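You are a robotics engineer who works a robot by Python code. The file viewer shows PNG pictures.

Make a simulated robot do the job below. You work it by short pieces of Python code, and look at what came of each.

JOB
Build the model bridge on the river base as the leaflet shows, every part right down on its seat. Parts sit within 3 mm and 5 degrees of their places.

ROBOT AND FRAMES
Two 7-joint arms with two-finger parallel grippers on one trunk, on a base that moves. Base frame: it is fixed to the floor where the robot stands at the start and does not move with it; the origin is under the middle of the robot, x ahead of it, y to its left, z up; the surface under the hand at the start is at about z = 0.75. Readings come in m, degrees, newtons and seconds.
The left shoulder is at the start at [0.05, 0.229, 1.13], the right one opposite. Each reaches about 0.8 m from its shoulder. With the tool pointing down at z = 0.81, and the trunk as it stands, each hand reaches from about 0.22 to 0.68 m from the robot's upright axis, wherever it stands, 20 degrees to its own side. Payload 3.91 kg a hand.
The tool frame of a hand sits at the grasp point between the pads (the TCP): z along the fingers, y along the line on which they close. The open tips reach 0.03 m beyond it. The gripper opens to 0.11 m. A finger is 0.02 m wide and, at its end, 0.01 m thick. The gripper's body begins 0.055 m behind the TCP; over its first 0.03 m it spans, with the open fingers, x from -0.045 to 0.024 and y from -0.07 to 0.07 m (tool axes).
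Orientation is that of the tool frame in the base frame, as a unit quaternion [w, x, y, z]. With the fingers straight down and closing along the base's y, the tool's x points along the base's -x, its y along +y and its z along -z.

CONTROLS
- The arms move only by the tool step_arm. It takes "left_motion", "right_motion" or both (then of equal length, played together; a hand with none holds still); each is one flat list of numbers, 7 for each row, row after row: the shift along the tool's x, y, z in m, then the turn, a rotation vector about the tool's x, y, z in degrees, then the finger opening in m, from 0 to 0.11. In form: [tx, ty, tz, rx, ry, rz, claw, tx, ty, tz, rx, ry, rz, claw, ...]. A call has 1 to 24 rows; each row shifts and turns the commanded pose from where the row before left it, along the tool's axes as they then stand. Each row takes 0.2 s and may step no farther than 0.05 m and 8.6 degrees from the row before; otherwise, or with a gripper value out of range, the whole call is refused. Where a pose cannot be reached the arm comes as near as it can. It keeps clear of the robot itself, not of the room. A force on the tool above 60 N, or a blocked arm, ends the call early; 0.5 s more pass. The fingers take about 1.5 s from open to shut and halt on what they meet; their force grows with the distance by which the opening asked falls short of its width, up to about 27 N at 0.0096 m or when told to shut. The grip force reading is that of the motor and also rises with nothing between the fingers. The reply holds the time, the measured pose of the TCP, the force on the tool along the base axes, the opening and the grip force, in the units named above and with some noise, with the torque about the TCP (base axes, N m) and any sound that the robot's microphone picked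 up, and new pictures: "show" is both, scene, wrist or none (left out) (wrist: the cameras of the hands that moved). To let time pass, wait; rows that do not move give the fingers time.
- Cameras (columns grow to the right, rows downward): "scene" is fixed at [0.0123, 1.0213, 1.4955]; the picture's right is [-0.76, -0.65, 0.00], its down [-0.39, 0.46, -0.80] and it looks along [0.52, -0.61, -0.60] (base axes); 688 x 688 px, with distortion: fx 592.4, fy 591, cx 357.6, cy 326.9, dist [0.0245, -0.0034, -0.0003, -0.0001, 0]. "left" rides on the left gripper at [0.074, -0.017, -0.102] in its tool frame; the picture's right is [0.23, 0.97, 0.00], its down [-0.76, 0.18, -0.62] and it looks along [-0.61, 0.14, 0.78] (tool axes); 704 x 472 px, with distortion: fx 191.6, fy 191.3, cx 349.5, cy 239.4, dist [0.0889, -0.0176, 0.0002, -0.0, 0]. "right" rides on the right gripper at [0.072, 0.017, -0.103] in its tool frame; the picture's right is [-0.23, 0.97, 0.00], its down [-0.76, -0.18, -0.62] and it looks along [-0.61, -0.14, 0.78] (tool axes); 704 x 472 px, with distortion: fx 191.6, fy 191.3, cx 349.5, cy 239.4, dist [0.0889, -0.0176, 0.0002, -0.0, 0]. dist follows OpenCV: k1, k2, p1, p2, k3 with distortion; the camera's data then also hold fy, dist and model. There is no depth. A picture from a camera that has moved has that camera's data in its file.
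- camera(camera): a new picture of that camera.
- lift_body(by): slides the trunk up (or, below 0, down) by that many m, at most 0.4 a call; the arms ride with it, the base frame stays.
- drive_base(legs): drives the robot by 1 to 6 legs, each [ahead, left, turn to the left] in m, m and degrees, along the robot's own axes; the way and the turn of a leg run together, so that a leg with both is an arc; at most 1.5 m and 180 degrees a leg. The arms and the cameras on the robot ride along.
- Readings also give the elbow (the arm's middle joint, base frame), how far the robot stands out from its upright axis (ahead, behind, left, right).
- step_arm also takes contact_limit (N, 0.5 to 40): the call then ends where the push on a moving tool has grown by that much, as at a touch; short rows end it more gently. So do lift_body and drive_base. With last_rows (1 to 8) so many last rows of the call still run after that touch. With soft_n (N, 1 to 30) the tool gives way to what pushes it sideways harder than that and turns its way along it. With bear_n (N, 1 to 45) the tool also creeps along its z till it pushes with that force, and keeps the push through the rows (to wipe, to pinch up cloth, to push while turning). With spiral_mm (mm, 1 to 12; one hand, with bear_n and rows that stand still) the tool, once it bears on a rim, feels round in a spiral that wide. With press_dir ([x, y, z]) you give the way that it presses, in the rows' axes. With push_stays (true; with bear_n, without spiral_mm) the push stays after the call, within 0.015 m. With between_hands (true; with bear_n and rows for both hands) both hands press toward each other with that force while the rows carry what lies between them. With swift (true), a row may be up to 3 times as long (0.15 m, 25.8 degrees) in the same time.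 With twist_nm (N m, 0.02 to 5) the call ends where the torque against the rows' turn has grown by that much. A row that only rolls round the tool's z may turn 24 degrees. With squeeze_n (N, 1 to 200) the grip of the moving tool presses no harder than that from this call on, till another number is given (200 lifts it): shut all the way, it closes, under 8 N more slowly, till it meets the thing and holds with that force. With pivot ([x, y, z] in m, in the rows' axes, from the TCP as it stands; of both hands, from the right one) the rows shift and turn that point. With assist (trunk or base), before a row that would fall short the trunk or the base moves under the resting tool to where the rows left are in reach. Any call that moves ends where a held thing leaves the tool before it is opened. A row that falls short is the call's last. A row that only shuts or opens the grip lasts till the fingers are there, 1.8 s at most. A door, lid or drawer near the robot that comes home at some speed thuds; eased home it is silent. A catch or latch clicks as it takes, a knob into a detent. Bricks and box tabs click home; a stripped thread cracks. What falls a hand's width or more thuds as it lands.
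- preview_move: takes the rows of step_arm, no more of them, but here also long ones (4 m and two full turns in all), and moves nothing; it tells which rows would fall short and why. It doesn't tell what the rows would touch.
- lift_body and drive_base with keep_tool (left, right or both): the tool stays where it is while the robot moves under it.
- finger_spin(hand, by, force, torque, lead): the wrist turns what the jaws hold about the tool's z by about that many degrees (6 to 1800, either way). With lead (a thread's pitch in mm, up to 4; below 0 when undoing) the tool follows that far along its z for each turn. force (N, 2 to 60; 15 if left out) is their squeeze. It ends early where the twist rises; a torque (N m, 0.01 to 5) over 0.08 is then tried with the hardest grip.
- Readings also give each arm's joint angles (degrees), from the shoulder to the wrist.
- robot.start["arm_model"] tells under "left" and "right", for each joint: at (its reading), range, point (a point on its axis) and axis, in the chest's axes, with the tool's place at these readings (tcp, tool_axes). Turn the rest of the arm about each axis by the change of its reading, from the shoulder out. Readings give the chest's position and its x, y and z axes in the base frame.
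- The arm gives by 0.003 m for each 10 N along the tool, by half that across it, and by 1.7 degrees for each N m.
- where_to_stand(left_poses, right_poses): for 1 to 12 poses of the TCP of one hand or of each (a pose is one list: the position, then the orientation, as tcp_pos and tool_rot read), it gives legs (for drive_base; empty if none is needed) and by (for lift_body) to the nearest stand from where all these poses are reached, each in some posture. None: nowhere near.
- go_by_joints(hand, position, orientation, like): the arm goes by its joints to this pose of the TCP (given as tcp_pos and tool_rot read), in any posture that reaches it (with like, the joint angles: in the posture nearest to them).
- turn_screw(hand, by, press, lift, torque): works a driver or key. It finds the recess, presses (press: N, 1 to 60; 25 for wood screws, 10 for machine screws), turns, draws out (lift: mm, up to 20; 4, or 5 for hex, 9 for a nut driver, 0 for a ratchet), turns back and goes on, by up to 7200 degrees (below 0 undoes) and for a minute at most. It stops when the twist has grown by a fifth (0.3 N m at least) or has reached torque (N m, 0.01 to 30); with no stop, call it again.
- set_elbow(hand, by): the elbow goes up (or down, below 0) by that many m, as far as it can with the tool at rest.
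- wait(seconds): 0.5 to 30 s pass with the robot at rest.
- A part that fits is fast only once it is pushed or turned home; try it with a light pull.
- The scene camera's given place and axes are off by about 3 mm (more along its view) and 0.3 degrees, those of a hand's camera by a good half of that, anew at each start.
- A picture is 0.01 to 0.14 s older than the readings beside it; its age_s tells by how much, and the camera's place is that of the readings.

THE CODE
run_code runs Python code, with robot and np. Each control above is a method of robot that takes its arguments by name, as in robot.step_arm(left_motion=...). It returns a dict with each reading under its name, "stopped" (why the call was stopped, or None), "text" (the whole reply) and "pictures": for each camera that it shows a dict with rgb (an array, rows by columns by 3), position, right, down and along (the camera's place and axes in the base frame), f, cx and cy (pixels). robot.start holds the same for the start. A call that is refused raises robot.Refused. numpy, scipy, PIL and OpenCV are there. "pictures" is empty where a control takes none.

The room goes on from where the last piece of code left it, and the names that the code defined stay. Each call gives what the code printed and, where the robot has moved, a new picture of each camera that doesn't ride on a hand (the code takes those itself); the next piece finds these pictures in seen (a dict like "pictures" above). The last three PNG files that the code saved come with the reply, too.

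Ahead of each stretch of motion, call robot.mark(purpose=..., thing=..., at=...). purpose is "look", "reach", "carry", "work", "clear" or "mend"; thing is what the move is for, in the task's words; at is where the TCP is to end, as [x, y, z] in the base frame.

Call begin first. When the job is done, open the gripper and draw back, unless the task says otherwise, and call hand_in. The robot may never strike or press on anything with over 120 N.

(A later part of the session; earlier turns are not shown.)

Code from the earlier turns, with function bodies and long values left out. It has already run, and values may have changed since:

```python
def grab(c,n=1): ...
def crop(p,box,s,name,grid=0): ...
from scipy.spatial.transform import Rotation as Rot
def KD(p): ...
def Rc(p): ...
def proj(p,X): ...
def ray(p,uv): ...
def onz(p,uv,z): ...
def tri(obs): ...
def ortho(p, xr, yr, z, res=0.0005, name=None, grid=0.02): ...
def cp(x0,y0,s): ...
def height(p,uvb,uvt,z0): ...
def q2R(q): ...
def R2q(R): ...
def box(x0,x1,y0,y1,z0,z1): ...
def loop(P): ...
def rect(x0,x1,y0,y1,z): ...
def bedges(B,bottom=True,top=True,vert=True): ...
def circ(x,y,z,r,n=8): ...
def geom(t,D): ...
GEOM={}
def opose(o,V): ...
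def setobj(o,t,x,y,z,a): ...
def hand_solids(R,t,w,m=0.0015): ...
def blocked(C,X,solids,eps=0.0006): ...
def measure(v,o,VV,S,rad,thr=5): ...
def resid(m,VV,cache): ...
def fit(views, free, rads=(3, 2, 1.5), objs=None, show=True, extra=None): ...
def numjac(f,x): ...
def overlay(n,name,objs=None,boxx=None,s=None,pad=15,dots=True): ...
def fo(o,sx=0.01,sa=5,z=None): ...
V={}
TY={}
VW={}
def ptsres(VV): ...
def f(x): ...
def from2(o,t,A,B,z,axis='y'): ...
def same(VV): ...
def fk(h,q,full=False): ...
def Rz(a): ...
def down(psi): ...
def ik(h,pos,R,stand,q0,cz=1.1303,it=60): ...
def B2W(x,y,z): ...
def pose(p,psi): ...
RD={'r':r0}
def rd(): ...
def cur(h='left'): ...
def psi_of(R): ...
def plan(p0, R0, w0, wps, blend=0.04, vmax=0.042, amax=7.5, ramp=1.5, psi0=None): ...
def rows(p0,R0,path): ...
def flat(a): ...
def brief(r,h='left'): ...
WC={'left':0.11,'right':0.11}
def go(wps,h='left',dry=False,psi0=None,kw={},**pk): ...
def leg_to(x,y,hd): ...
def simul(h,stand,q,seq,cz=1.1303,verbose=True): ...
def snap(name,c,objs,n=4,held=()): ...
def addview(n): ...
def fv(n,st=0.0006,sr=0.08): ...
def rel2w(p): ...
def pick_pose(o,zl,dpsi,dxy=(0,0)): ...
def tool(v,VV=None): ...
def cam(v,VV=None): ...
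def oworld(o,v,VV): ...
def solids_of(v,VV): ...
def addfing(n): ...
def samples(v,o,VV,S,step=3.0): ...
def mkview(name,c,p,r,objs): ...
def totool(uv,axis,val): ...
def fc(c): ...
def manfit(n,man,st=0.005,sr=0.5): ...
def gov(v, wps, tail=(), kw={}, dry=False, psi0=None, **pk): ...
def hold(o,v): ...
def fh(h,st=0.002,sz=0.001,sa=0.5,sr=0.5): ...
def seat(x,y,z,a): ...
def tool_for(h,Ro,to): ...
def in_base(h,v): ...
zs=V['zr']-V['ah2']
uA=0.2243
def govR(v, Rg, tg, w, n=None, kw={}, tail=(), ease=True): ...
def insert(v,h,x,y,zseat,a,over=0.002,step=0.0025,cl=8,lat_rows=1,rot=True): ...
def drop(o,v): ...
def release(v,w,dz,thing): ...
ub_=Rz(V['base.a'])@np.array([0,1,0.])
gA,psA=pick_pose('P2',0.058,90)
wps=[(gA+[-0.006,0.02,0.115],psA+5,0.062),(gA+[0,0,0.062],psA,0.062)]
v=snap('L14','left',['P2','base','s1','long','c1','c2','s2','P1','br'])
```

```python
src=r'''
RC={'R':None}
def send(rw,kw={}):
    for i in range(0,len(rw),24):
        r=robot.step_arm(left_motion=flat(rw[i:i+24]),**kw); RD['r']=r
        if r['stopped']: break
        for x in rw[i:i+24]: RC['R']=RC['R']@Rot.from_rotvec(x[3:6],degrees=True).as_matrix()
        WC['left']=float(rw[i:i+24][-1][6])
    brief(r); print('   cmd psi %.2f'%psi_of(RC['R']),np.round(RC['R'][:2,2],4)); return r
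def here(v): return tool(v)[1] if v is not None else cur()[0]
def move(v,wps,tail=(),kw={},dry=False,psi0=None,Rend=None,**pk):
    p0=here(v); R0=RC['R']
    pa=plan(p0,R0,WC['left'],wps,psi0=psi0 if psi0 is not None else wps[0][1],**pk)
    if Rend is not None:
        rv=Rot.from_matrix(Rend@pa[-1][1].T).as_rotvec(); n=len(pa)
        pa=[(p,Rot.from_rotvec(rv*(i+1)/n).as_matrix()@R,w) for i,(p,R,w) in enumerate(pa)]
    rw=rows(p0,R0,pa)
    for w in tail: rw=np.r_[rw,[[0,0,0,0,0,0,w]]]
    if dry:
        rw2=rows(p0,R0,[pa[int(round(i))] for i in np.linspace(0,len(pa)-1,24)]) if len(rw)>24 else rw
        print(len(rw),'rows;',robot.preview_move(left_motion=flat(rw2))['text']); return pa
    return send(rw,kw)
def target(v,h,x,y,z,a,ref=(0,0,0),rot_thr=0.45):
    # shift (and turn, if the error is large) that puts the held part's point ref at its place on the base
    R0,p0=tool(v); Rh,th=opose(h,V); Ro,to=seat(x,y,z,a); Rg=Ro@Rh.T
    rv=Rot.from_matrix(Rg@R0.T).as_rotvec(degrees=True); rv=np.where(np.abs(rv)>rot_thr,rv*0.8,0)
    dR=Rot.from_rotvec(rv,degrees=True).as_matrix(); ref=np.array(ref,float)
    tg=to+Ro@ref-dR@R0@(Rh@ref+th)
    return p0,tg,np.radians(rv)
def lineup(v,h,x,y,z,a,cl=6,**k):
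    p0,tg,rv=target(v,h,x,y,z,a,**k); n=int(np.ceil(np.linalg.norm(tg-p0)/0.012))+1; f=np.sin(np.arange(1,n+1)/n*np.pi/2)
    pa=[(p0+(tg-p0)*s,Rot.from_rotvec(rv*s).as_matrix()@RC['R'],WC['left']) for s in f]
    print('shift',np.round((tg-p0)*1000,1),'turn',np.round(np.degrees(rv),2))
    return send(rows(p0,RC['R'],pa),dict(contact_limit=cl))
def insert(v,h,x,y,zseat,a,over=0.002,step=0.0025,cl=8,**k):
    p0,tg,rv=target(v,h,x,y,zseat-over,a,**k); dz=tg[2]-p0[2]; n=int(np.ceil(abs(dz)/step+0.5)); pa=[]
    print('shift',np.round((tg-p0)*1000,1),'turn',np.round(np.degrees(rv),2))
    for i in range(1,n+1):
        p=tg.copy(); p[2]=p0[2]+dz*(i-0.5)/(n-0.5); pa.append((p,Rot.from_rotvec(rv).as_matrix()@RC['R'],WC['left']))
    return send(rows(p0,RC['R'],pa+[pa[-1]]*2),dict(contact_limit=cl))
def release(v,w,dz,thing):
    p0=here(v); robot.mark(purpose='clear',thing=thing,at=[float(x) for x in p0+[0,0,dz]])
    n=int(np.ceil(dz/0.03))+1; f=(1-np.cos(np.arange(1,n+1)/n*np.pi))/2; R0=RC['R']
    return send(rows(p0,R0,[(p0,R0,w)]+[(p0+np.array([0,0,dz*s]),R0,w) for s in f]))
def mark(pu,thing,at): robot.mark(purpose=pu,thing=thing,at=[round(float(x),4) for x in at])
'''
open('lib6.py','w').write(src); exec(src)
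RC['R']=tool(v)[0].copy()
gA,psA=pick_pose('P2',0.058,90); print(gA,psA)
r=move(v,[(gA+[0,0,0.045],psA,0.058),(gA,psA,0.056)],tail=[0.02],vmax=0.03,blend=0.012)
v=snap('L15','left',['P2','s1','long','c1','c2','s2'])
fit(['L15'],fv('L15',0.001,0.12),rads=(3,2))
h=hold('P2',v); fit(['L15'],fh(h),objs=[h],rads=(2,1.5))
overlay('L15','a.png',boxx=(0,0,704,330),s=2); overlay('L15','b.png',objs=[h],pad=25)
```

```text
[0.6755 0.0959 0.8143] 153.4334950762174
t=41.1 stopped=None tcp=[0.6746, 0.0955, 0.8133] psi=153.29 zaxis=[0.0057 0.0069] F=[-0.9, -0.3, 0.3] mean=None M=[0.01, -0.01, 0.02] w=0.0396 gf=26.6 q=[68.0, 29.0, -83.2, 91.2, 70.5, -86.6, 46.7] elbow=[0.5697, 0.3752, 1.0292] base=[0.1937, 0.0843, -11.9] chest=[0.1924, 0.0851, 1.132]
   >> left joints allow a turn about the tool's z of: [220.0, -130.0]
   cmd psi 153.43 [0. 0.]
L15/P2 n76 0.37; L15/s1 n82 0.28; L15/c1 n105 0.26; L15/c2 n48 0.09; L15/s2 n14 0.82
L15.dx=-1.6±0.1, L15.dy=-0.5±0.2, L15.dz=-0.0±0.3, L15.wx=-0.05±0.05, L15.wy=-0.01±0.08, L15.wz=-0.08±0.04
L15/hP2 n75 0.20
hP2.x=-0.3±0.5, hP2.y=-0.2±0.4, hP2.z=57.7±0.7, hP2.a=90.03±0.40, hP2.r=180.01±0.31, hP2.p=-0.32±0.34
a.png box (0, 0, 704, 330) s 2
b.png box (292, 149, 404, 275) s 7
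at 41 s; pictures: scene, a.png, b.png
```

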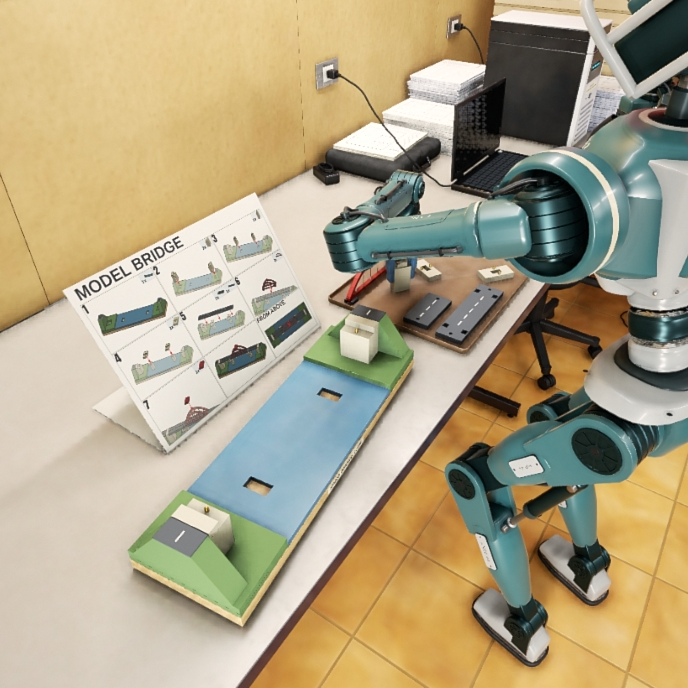

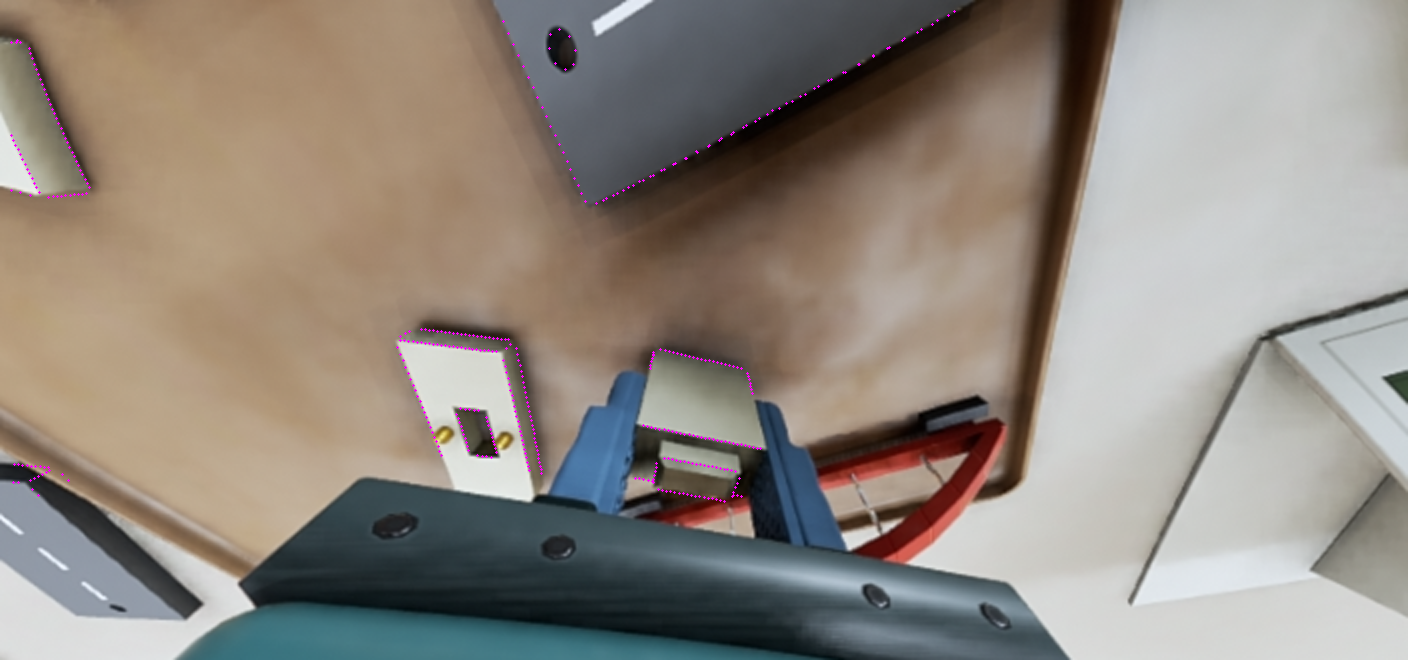

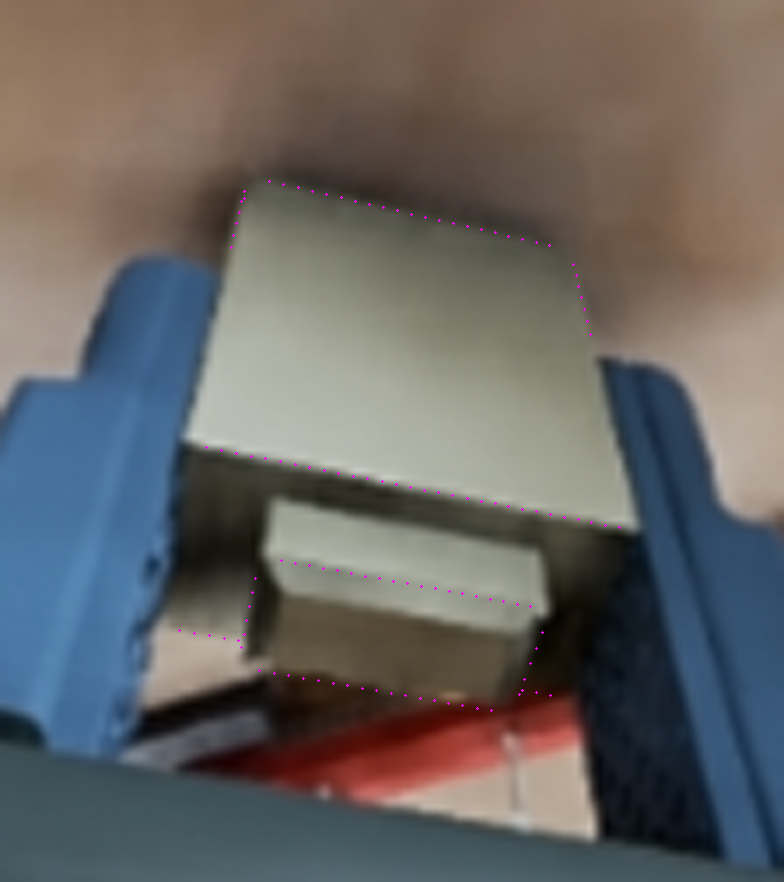

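```python
def g_pier(D):
    B=box(-D['px'],D['px'],-D['py'],D['py'],0,D['ph']); h1=D['ph']+D['th']; c=D['tc']
    T=box(-D['tx'],D['tx'],-D['ty'],D['ty'],D['ph'],h1); T2=box(-D['tx']+c,D['tx']-c,-D['ty']+c,D['ty']-c,h1,h1+D['tch']); T2[:4]=T[4:]
    return [B,T,T2],np.array(bedges(B)+bedges(T)+loop(T2[4:]))
GEOM['pier2']=g_pier; V.update(tc=0.002,tch=0.0025,th=0.008,tx=0.0112,ty=0.0055)
for o in ('P1','P2','hP2'): TY[o]='pier2'
def hand_solids(R,t,w,m=0.0):
    S=[box(-0.047,0.027,-0.075,0.075,-0.09,-0.053)]
    for s in (1,-1):
        S.append(box(-0.0098-m,0.0098+m,s*(w/2+0.0008-m*0.3),s*(w/2+0.011+m),-0.06,0.03+m)); S.append(box(-0.0098-m,0.0098+m,s*(w/2+0.001),s*(w/2+0.017),-0.06,0.003))
    return [B@R.T+t for B in S]
fit(['L15','L14','L2'],{**fh('hP2',0.001),**{k:0.001 for k in ('tc','tch','th','tx','ty','px','py','ph')},**fo('P2',0.001,1)},objs=['hP2','P2'],rads=(2.5,1.5))
overlay('L15','b.png',objs=['hP2'],pad=25)
zP=V['zr']-V['dh']-V['ch']-V['ph']; print('pier seat by stack',zP,'wood',V['zwood'],'water',V['zw'])
Rg,tg=tool_for('hP2',*seat(0,V['up'],V['zw']+0.016,180)); print(tg,psi_of(Rg))
p0=here(v)
wps=[(np.r_[p0[:2],0.955],156,0.02),(np.r_[(tg-0.03*ub_)[:2],0.955],psi_of(Rg),0.02),(tg+[0,0,0.03],psi_of(Rg),0.02),(tg,psi_of(Rg),0.02)]
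pa=move(v,wps,dry=True,blend=[0.05,0.06,0.02],ramp=2.5,Rend=Rg,vmax=0.046,amax=8.2); print(np.array([np.r_[p,psi_of(R)] for p,R,w in pa]))
```

```text
L15/hP2 n138 0.13; L14/P2 n80 0.32; L2/P2 n89 0.15
hP2.x=-0.2±0.4, hP2.y=-0.1±0.3, hP2.z=57.8±0.7, hP2.a=90.08±0.38, hP2.r=179.88±0.30, hP2.p=-0.18±0.29, tc=1.9±0.2, tch=2.2±0.3, th=8.0±0.3, tx=12.0±0.2, ty=6.1±0.1, px=20.1±0.2, py=10.0±0.1, ph=62.7±0.3, P2.x=675.2±0.1, P2.y=96.2±0.2, P2.a=63.47±0.47
b.png box (289, 149, 406, 274) s 8
pier seat by stack 0.023594521306840338 wood 0.022700604463882647 water 0.03204448872455967
[0.4842 0.6897 0.8578] 284.2483263209074
23 rows; every row is in reach
[[  0.6757   0.0959   0.822  153.5957]
 [  0.6757   0.0959   0.8489 154.0822]
 [  0.6757   0.0959   0.8938 154.8931]
 [  0.6732   0.1036   0.9371 157.4332]
 [  0.6625   0.1365   0.9547 165.2154]
 [  0.651    0.1716   0.955  173.2117]
 [  0.6395   0.2069   0.955  181.208 ]
 [  0.6281   0.2421   0.955  189.2043]
 [  0.6166   0.2773   0.955  197.2006]
 [  0.6051   0.3125   0.955  205.1969]
 [  0.5936   0.3477   0.955  213.1932]
 [  0.5821   0.3829   0.955  221.1896]
 [  0.5707   0.4181   0.955  229.1859]
 [  0.5592   0.4533   0.955  237.1822]
 [  0.5477   0.4885   0.955  245.1786]
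 [  0.5362   0.5238   0.955  253.1749]
 [  0.5247   0.559    0.955  261.1713]
 [  0.5132   0.5942   0.955  269.1676]
 [  0.5015   0.6304   0.9527 277.1639]
 [  0.49     0.6676   0.9335 283.7241]
 [  0.4851   0.6864   0.8933 284.2483]
 [  0.4842   0.6897   0.8668 284.2483]
 [  0.4842   0.6897   0.8578 284.2483]]
at 41 s; pictures: scene, b.png
```

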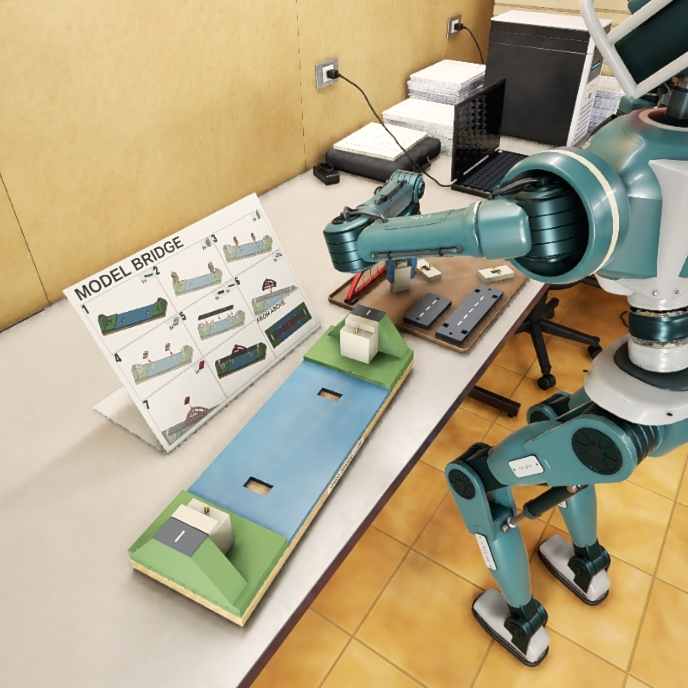

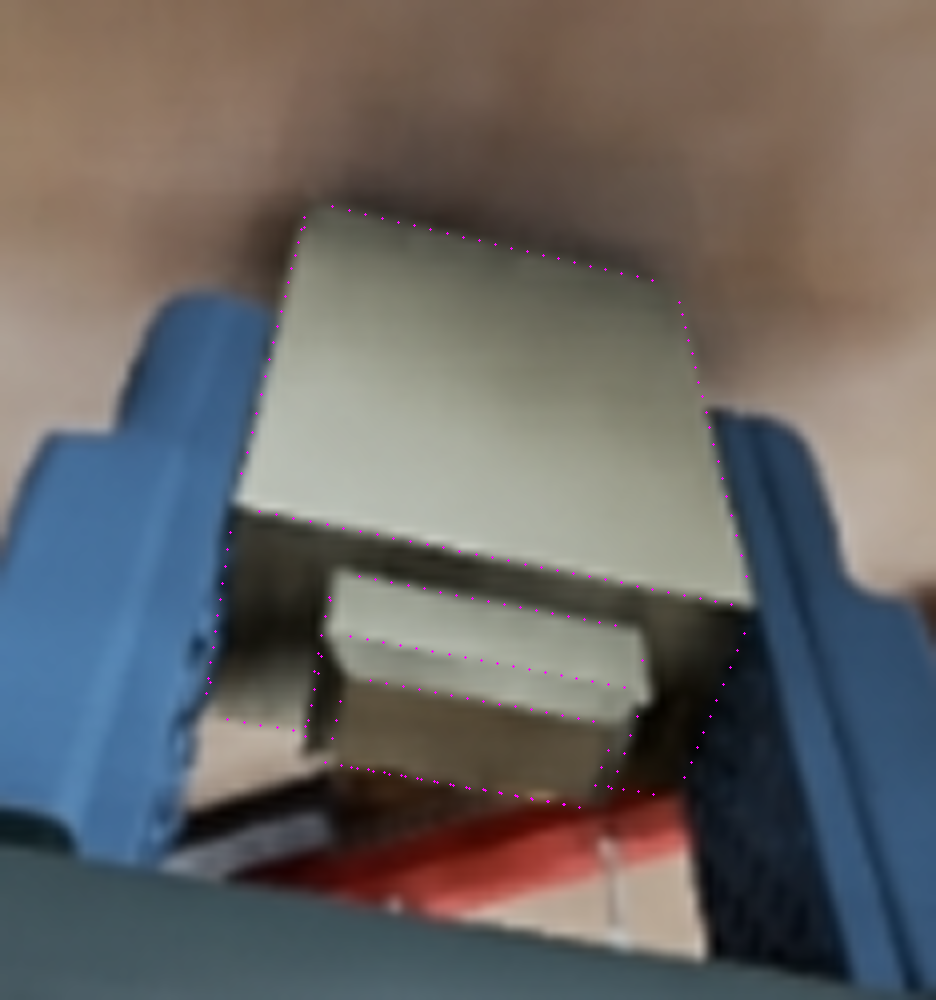

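```python
zP=0.0225
mark('carry','first pier',tool_for('hP2',*seat(0,V['up'],zP,180))[1])
r=move(v,wps,blend=[0.05,0.06,0.02],ramp=2.5,Rend=Rg,vmax=0.046,amax=8.2)
v=snap('L16','left',['base','A2'],held=['hP2']); print(tool(v)[1],tg)
fit(['L16'],{**fv('L16',0.0015,0.15),**fh('hP2',0.0007,0.0005,0.4,0.4)},rads=(4,3,2,1.5))
print(in_base('hP2',v),'target',V['up']*1000,V['zw'])
overlay('L16','a.png',boxx=(150,0,600,310),s=3); overlay('L16','b.png',boxx=(305,140,395,220),s=11,dots=False)
```

```text
t=46.1 stopped=None tcp=[0.4834, 0.6914, 0.8562] psi=283.97 zaxis=[-0.0044  0.0009] F=[0.4, -0.1, -0.5] mean=None M=[0.03, 0.01, -0.01] w=0.0395 gf=26.7 q=[71.2, 118.1, -98.2, 93.8, 97.8, -65.0, 89.1] elbow=[0.2271, 0.6037, 1.1718] base=[0.1937, 0.0843, -11.9] chest=[0.1911, 0.0862, 1.1333]
   >> left joints allow a turn about the tool's z of: [260.0, -80.0]
   cmd psi 284.25 [-0.0026 -0.0027]
[0.484  0.6905 0.8563] [0.4842 0.6897 0.8578]
L16/base n38 0.12; L16/hP2 n143 0.23
L16.dx=-0.2±0.4, L16.dy=-0.9±0.4, L16.dz=0.2±0.8, L16.wx=0.01±0.15, L16.wy=-0.01±0.15, L16.wz=0.03±0.14, hP2.x=-0.1±0.2, hP2.y=-0.2±0.2, hP2.z=57.6±0.4, hP2.a=90.04±0.33, hP2.r=179.93±0.20, hP2.p=-0.10±0.25
(array([ -0.4 , 109.48,  46.91]), array([  -0.05,   -0.  , -180.  ])) target 109.49352728127941 0.03204448872455967
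a.png box (150, 0, 600, 310) s 3
b.png box (305, 140, 395, 220) s 11
at 46 s; pictures: scene, a.png, b.png
```

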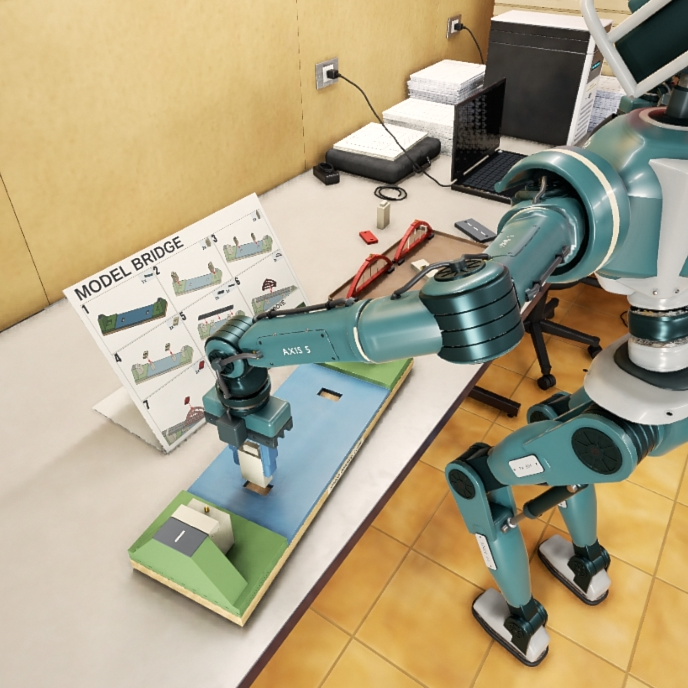

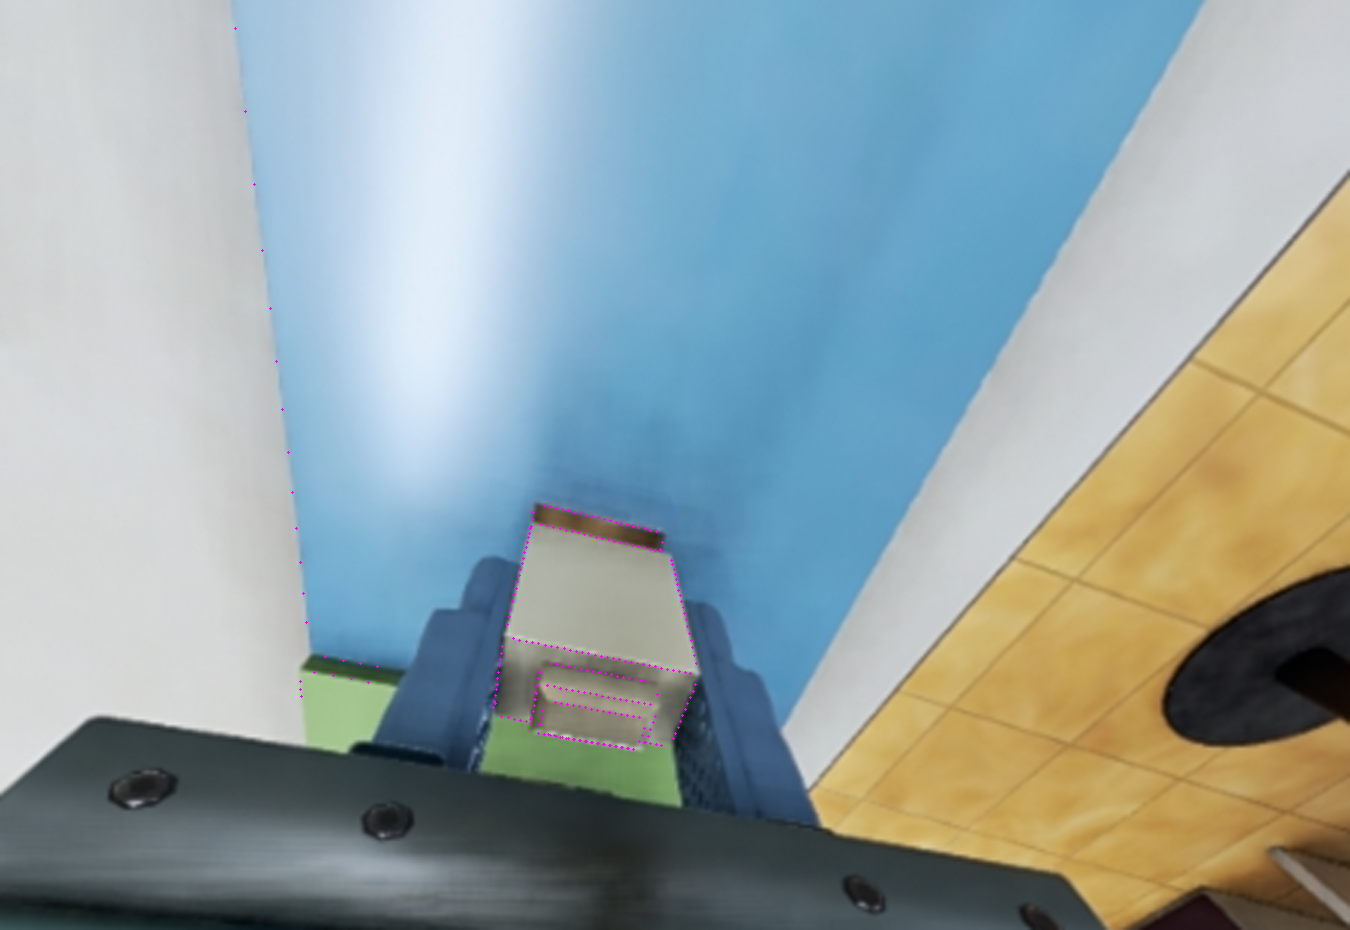

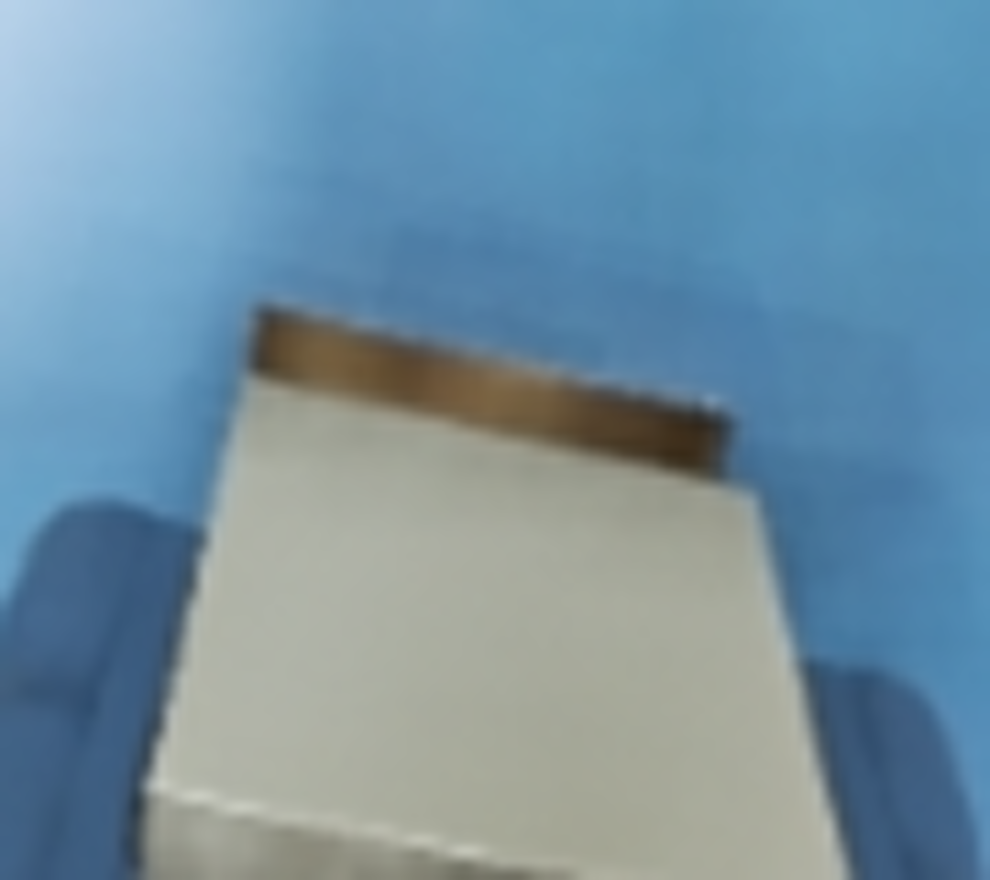

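```python
r=insert(v,'hP2',0,V['up'],zP,180,step=0.003)
v=snap('L17','left',['base','A2'],held=['hP2'])
fit(['L17'],{**fv('L17',0.0015,0.12),**fh('hP2',0.0005,0.0005,0.3,0.3)},rads=(3,2,1.5))
print(in_base('hP2',v),'target',V['up']*1000,zP)
overlay('L17','b.png',boxx=(280,130,420,270),s=7,dots=False)
```

```text
shift [  0.4   0.1 -26.4] turn [0. 0. 0.]
t=48.7 stopped=None tcp=[0.4841, 0.6913, 0.8301] psi=284.22 zaxis=[ 0. -0.] F=[-1.5, 2.0, 2.5] mean=[-0.8, 2.54, 2.15] M=[0.11, 0.11, 0.06] w=0.0395 gf=27.4 q=[71.2, 116.0, -102.6, 92.2, 98.1, -60.3, 89.0] elbow=[0.2359, 0.6036, 1.1636] base=[0.1937, 0.0843, -11.9] chest=[0.191, 0.0862, 1.1333]
   >> left joints allow a turn about the tool's z of: [260.0, -80.0]
   cmd psi 284.25 [-0.0026 -0.0027]
L17/base n43 0.17; L17/hP2 n125 0.19
L17.dx=-0.0±0.4, L17.dy=-1.3±0.6, L17.dz=-0.8±0.8, L17.wx=-0.02±0.12, L17.wy=0.01±0.12, L17.wz=-0.02±0.11, hP2.x=-0.1±0.3, hP2.y=-0.1±0.2, hP2.z=57.5±0.3, hP2.a=90.04±0.27, hP2.r=179.94±0.25, hP2.p=-0.08±0.23
(array([ -0.08, 109.9 ,  22.4 ]), array([  -0.13,    0.18, -179.93])) target 109.49352728127941 0.0225
b.png box (280, 130, 420, 270) s 7
at 49 s; pictures: scene, b.png
```

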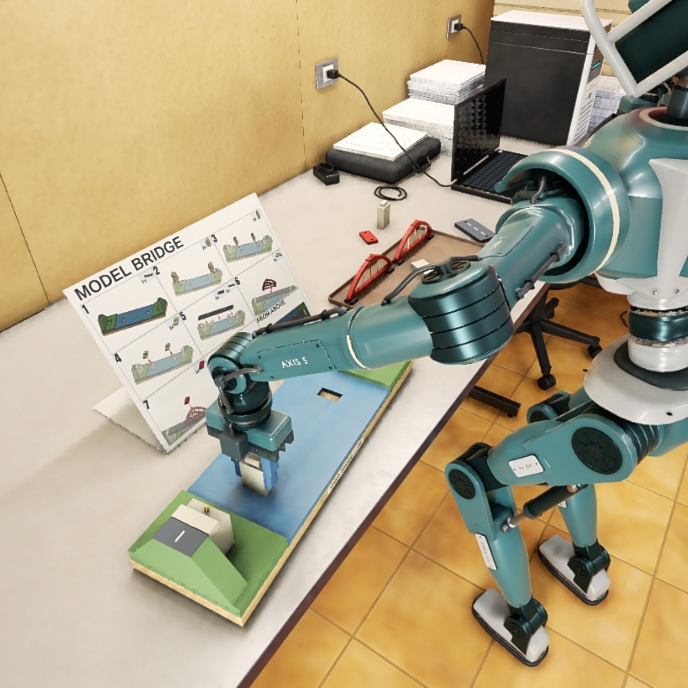

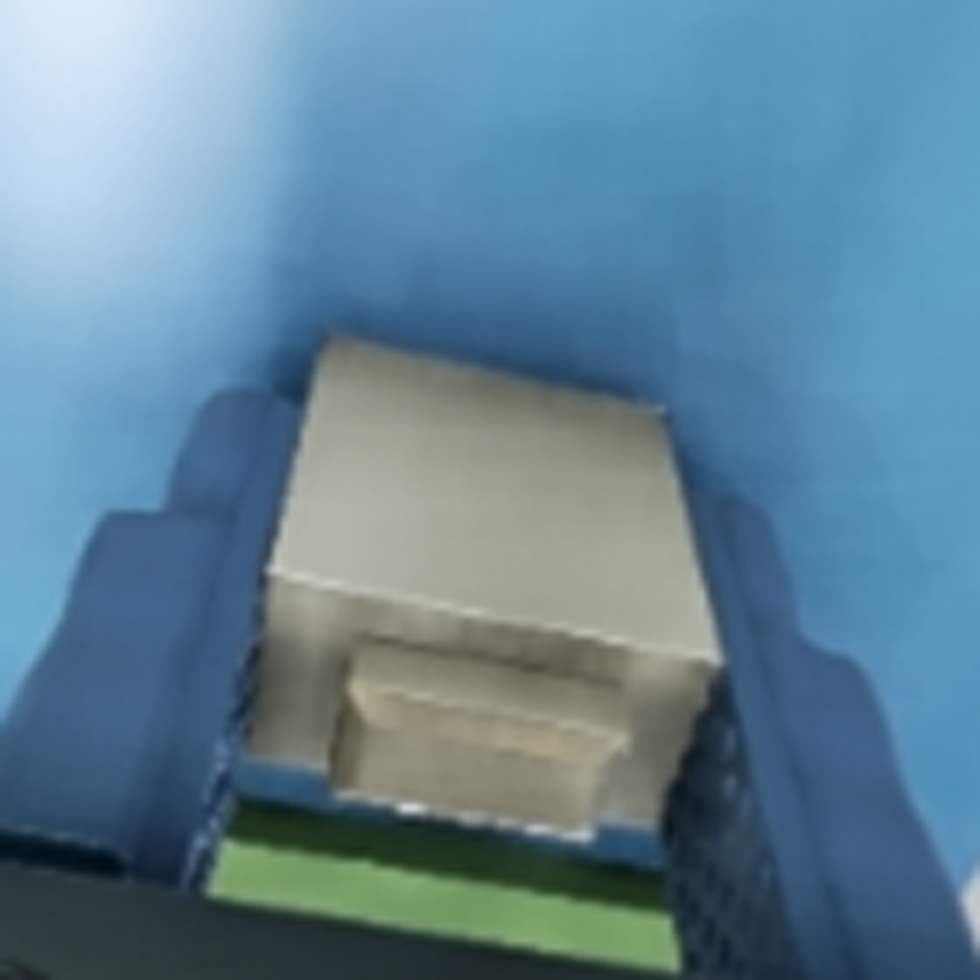

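```python
def press(d,lat=(0,0),cl=8):
    p0=np.zeros(3); R0=RC['R']; w=WC['left']; n=int(np.ceil(d/0.0015))
    pa=[(np.array([lat[0],lat[1],-d*(i+1)/n]),R0,w) for i in range(n)]
    return send(rows(p0,R0,pa+[pa[-1]]*2),dict(contact_limit=cl))
r=press(0.0025,lat=(0,0.0003))
v=snap('L18','left',['base','A2'],held=['hP2'])
fit(['L18'],{**fv('L18',0.0015,0.12),**fh('hP2',0.0005,0.0005,0.3,0.3)},rads=(3,2,1.5))
print(in_base('hP2',v),VW['L17']['tt'],v['tt'])
```

```text
t=49.7 stopped=None tcp=[0.4843, 0.6913, 0.83] psi=284.22 zaxis=[-0.0016  0.0012] F=[-2.2, 2.4, 7.0] mean=[-1.64, 2.05, 7.92] M=[0.1, 0.14, 0.06] w=0.0395 gf=26.9 q=[72.6, 116.0, -103.2, 92.0, 97.5, -61.2, 89.1] elbow=[0.2325, 0.6035, 1.1639] base=[0.1937, 0.0843, -11.9] chest=[0.1907, 0.0858, 1.1328]
   >> left joints allow a turn about the tool's z of: [260.0, -80.0]
   cmd psi 284.25 [-0.0026 -0.0027]
L18/base n38 0.12; L18/hP2 n124 0.20
L18.dx=-1.1±0.4, L18.dy=-0.9±0.6, L18.dz=-0.2±0.8, L18.wx=0.00±0.12, L18.wy=0.02±0.12, L18.wz=-0.01±0.11, hP2.x=-0.0±0.3, hP2.y=-0.1±0.2, hP2.z=57.4±0.3, hP2.a=90.04±0.27, hP2.r=179.95±0.25, hP2.p=-0.06±0.23
(array([  0.32, 110.16,  21.6 ]), array([  -0.04,    0.05, -179.9 ])) [0.4838 0.6912 0.8327] [0.4853 0.6913 0.8313]
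at 50 s; pictures: scene
```

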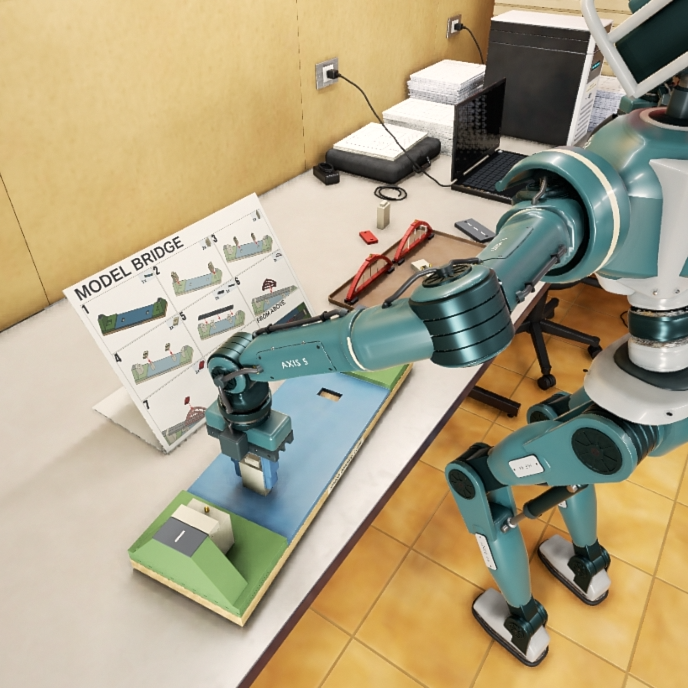

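```python
drop('P2',v); zP=0.022
r=release(v,0.06,0.092,'first pier')
v=snap('L19','left',['base','A2','P2'])
fit(['L19'],{**fv('L19',0.0015,0.12),**fo('P2',0.001,0.5,0.001)},rads=(3,2,1.5)); print(in_base('P2',v))
overlay('L19','a.png',boxx=(200,50,500,290),s=4)
st2=(0.235,-0.14,-26)
gA,psA=pick_pose('P1',0.058,270); print(gA,psA)
q=simul('left',st2,r['left_joint angles'],[('P1h',gA+[-.01,.02,.115],psA+360*0),('P1',gA,psA),('P1up',gA+[-.02,.03,.14],psA)])
T,RT=fk('left',r['left_joint angles']); print(Rz(st2[2])@T+[st2[0],st2[1],1.13])
T,RT=fk('left',q); st3=(0.19,0.07,-12); print('P1 after drive back',Rz(st3[2])@T+[st3[0],st3[1],1.13])
T,RT,PP,A=fk('right',r['right_joint angles'],True); print('right',Rz(st2[2])@T+[st2[0],st2[1],1.13],Rz(st2[2])@PP[3]+[st2[0],st2[1],1.13])
```

```text
t=52.1 stopped=None tcp=[0.4834, 0.6893, 0.9195] psi=284.22 zaxis=[ 0.0035 -0.0053] F=[0.4, 0.6, -0.7] mean=None M=[-0.01, -0.01, -0.01] w=0.06 gf=0.0 q=[70.3, 122.2, -87.1, 95.9, 99.5, -75.2, 88.6] elbow=[0.2104, 0.5961, 1.1846] base=[0.1937, 0.0843, -11.9] chest=[0.1911, 0.0862, 1.1328]
   >> left joints allow a turn about the tool's z of: [260.0, -80.0]
   cmd psi 284.25 [-0.0026 -0.0027]
L19/base n82 0.18; L19/A2 n11 0.07; L19/P2 n73 0.28
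L19.dx=-1.3±0.5, L19.dy=-1.0±0.5, L19.dz=0.0±0.8, L19.wx=-0.02±0.12, L19.wy=0.03±0.11, L19.wz=0.01±0.11, P2.x=484.4±0.4, P2.y=690.1±0.4, P2.a=-165.73±0.46, P2.z=773.6±0.9
(array([  0.27, 109.78,  21.61]), array([   0. ,    0. , -179.9]))
a.png box (200, 50, 500, 290) s 4
[ 0.9039 -0.128   0.8104] 195.22420040141174
P1h      q=[ 80.  41. -75.  65.  79. -95.  64.] err=0.0 elbow=[0.68 0.1  1.09]
P1       q=[ 71.  33. -77.  52.  76. -82.  60.] err=0.0 elbow=[0.68 0.07 1.05]
P1up     q=[ 82.  44. -74.  70.  81. -98.  66.] err=0.0 elbow=[0.68 0.12 1.1 ]
[0.6655 0.3752 0.9177]
P1 after drive back [0.8095 0.2677 0.9501]
right [ 0.3106 -0.5979  1.0369] [ 0.0283 -0.6391  1.1325]
at 52 s; pictures: scene, a.png
```

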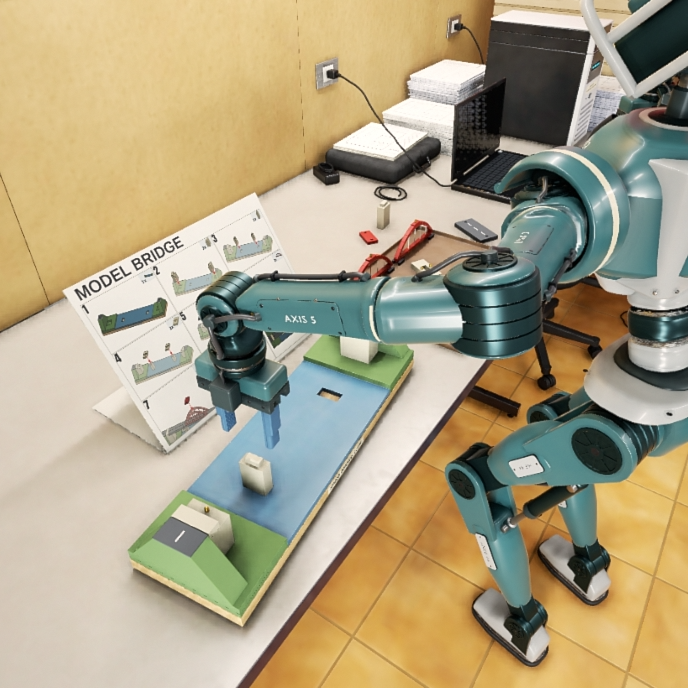

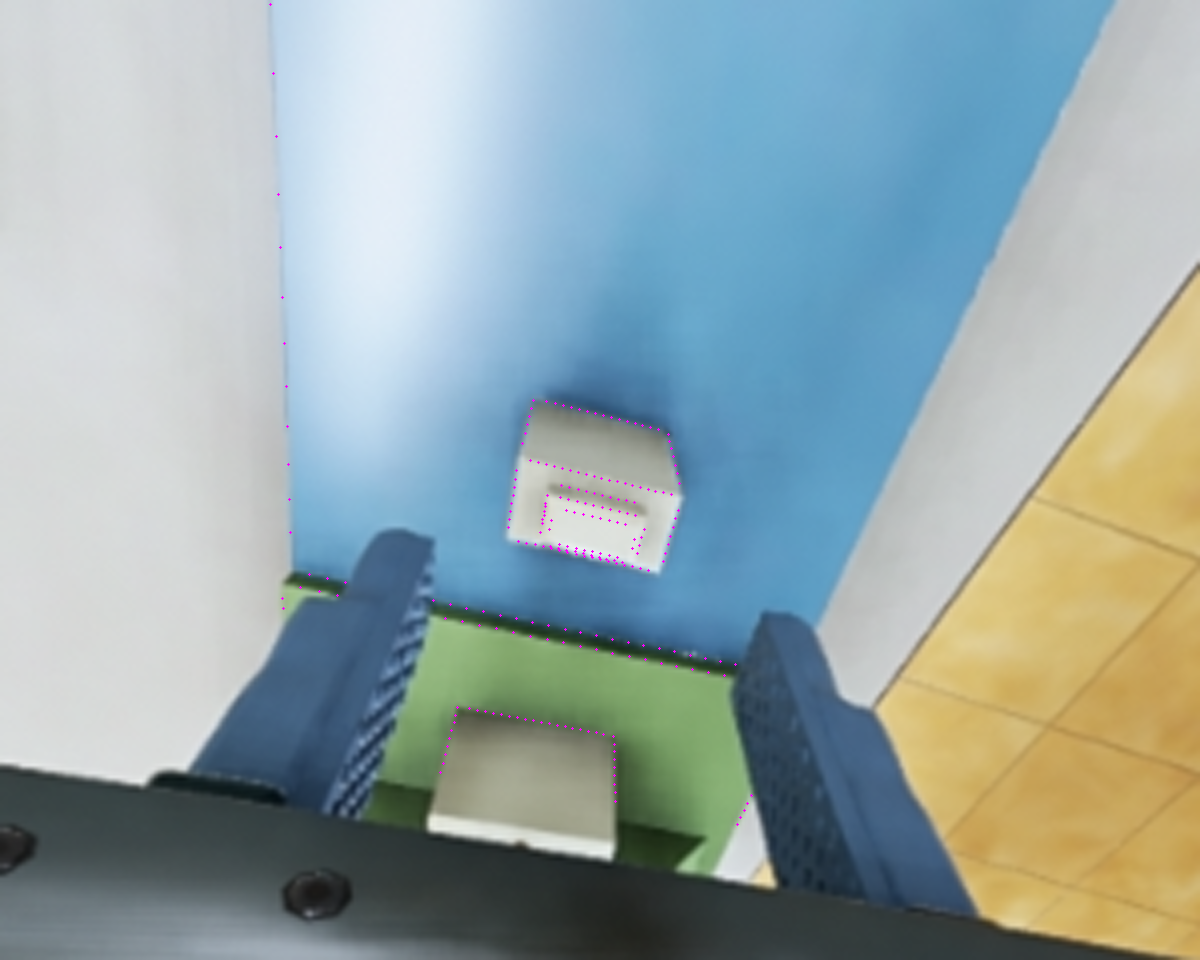

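```python
sc=cam(VW['S0']); r0c=cam(VW['R0']); r1=cam(VW['R1'])
print('chair back centre',tri([(sc,[628,213]),(r0c,[72,222])]))
print('chair back near edge',tri([(sc,[612,255]),(r0c,[135,197])]))
print('red tip',tri([(r0c,[101,120]),(r1,[108,139])]))
print('laptop corners',onz(sc,[[452,189],[482,192]],0.76),onz(r1,[[208,242],[130,290]],0.77))
crop(VW['S0'],(540,130,688,330),4,'a.png',20); crop(VW['R0'],(0,90,260,340),4,'b.png',20)
```

```text
chair back centre (array([ 0.508 , -0.937 ,  0.6194]), [array([-0.5,  0.1]), array([-0.8, -0.2])])
chair back near edge (array([ 0.492 , -0.8071,  0.5225]), [array([-3.1,  0. ]), array([-3.7, -1.8])])
red tip (array([ 0.2561, -1.2117,  0.0225]), [array([-0.5,  0.1]), array([ 0.4, -0.2])])
laptop corners [[ 0.8875 -0.4403  0.76  ]
 [ 0.8081 -0.4808  0.76  ]] [[ 0.6706 -0.4624  0.77  ]
 [ 0.7139 -0.8186  0.77  ]]
at 52 s; pictures: a.png, b.png
```

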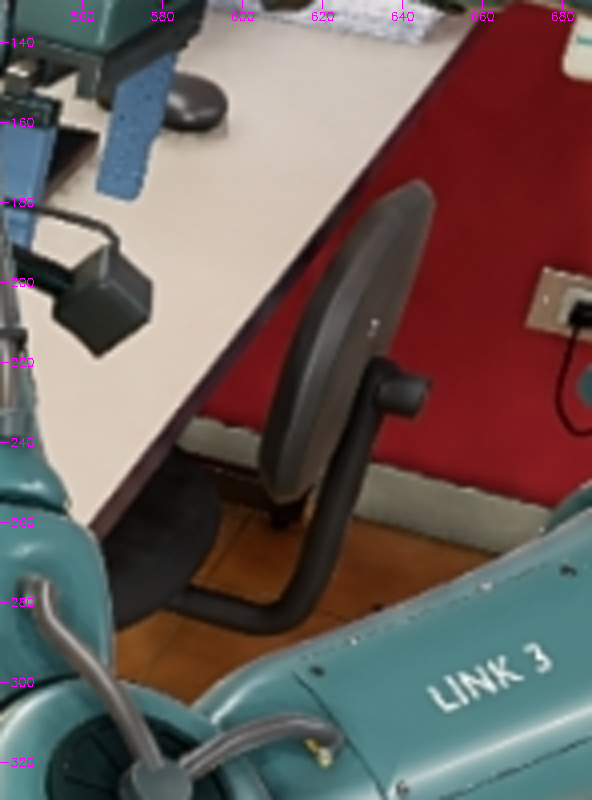

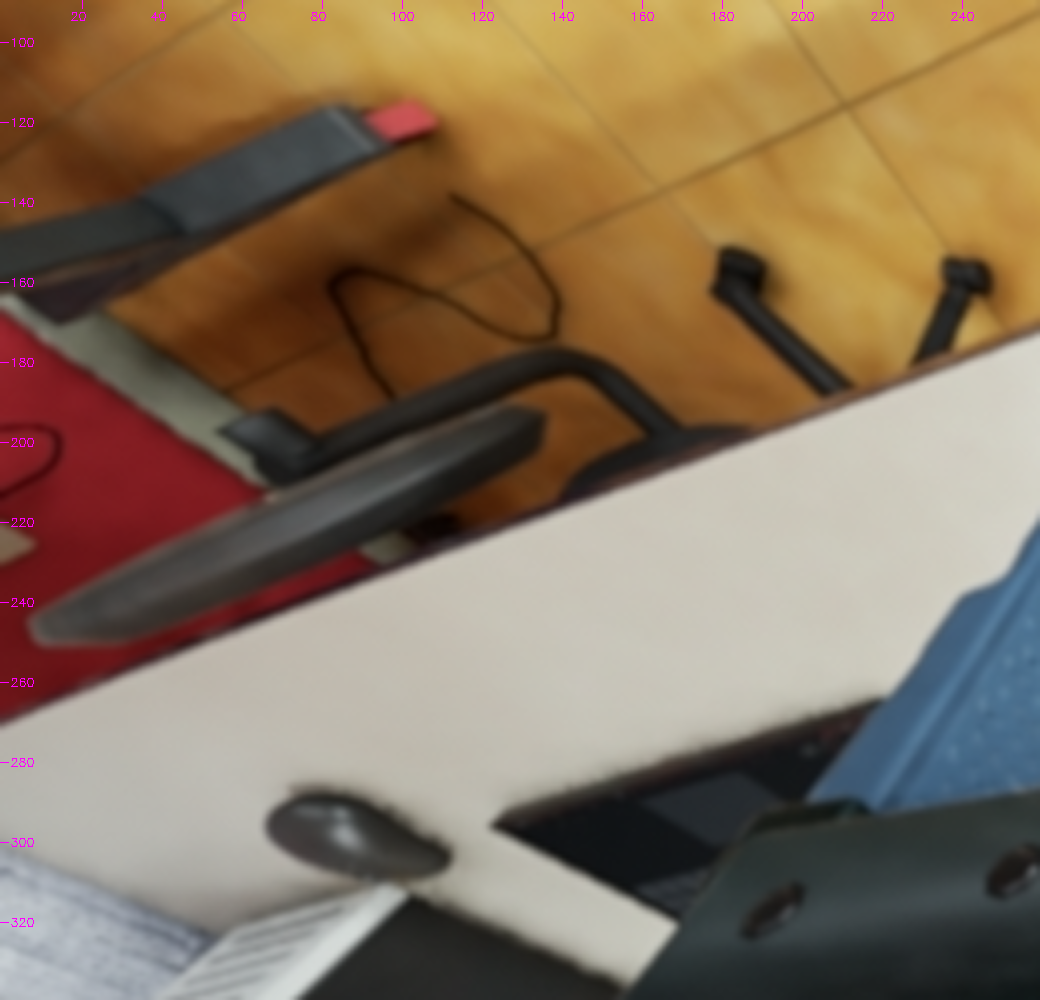

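```python
def drive(st,**kw):
    R0=q2R(rd()['left_tool_rot']); h0=rd()['robot x, y, heading'][2]; lg=leg_to(*st); print(lg)
    r=robot.drive_base(legs=[lg],**kw); RD['r']=r
    RC['R']=Rz(r['robot x, y, heading'][2]-h0)@RC['R']; brief(r); print('   cmd psi %.2f'%psi_of(RC['R'])); return r
mark('reach','second pier',gA)
r=drive(st2)
v=snap('L20','left',['base','A1','s1','long','c1','c2']); 
fit(['L20'],{**fv('L20',0.0015,0.15)},rads=(4,3,2))
overlay('L20','a.png',boxx=(0,0,704,330),s=2)
wps=[(gA+[-0.012,0.025,0.112],psA+4,0.064),(gA+[0,0,0.062],psA,0.064)]
pa=move(v,wps,dry=True,psi0=270,blend=0.04); print(np.array([np.r_[p,psi_of(R)] for p,R,w in pa]))
```

```text
[0.1122, -0.1992, -14.1]
t=54.6 stopped=None tcp=[0.6622, 0.3759, 0.9194] psi=270.16 zaxis=[ 0.0028 -0.0057] F=[0.6, 0.2, -0.3] mean=None M=[-0.03, -0.01, 0.0] w=0.06 gf=0.0 q=[70.3, 122.2, -87.1, 95.9, 99.5, -75.2, 88.7] elbow=[0.3676, 0.3482, 1.1841] base=[0.2364, -0.1407, -26.0] chest=[0.233, -0.1404, 1.1305]
   cmd psi 270.15
L20/base n265 0.25; L20/A1 n91 0.37
L20.dx=-2.5±0.2, L20.dy=-0.6±0.2, L20.dz=-0.9±0.3, L20.wx=0.14±0.08, L20.wy=0.04±0.09, L20.wz=-0.01±0.08
a.png box (0, 0, 704, 330) s 2
16 rows; every row is in reach
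[[  0.6665   0.3641   0.9189 268.3818]
 [  0.6838   0.3283   0.9191 263.0824]
 [  0.7011   0.2925   0.9194 257.7829]
 [  0.7184   0.2567   0.9197 252.4834]
 [  0.7356   0.2209   0.9199 247.1839]
 [  0.7529   0.1851   0.9202 241.8844]
 [  0.7702   0.1493   0.9205 236.5849]
 [  0.7874   0.1135   0.9207 231.2854]
 [  0.8047   0.0777   0.921  225.986 ]
 [  0.822    0.042    0.9213 220.6865]
 [  0.8392   0.0062   0.9215 215.387 ]
 [  0.8565  -0.0296   0.9218 210.0875]
 [  0.8738  -0.0654   0.9221 204.7881]
 [  0.8905  -0.1001   0.9143 199.6029]
 [  0.9011  -0.1222   0.8839 196.151 ]
 [  0.9039  -0.128    0.8724 195.2242]]
at 55 s; pictures: scene, a.png
```

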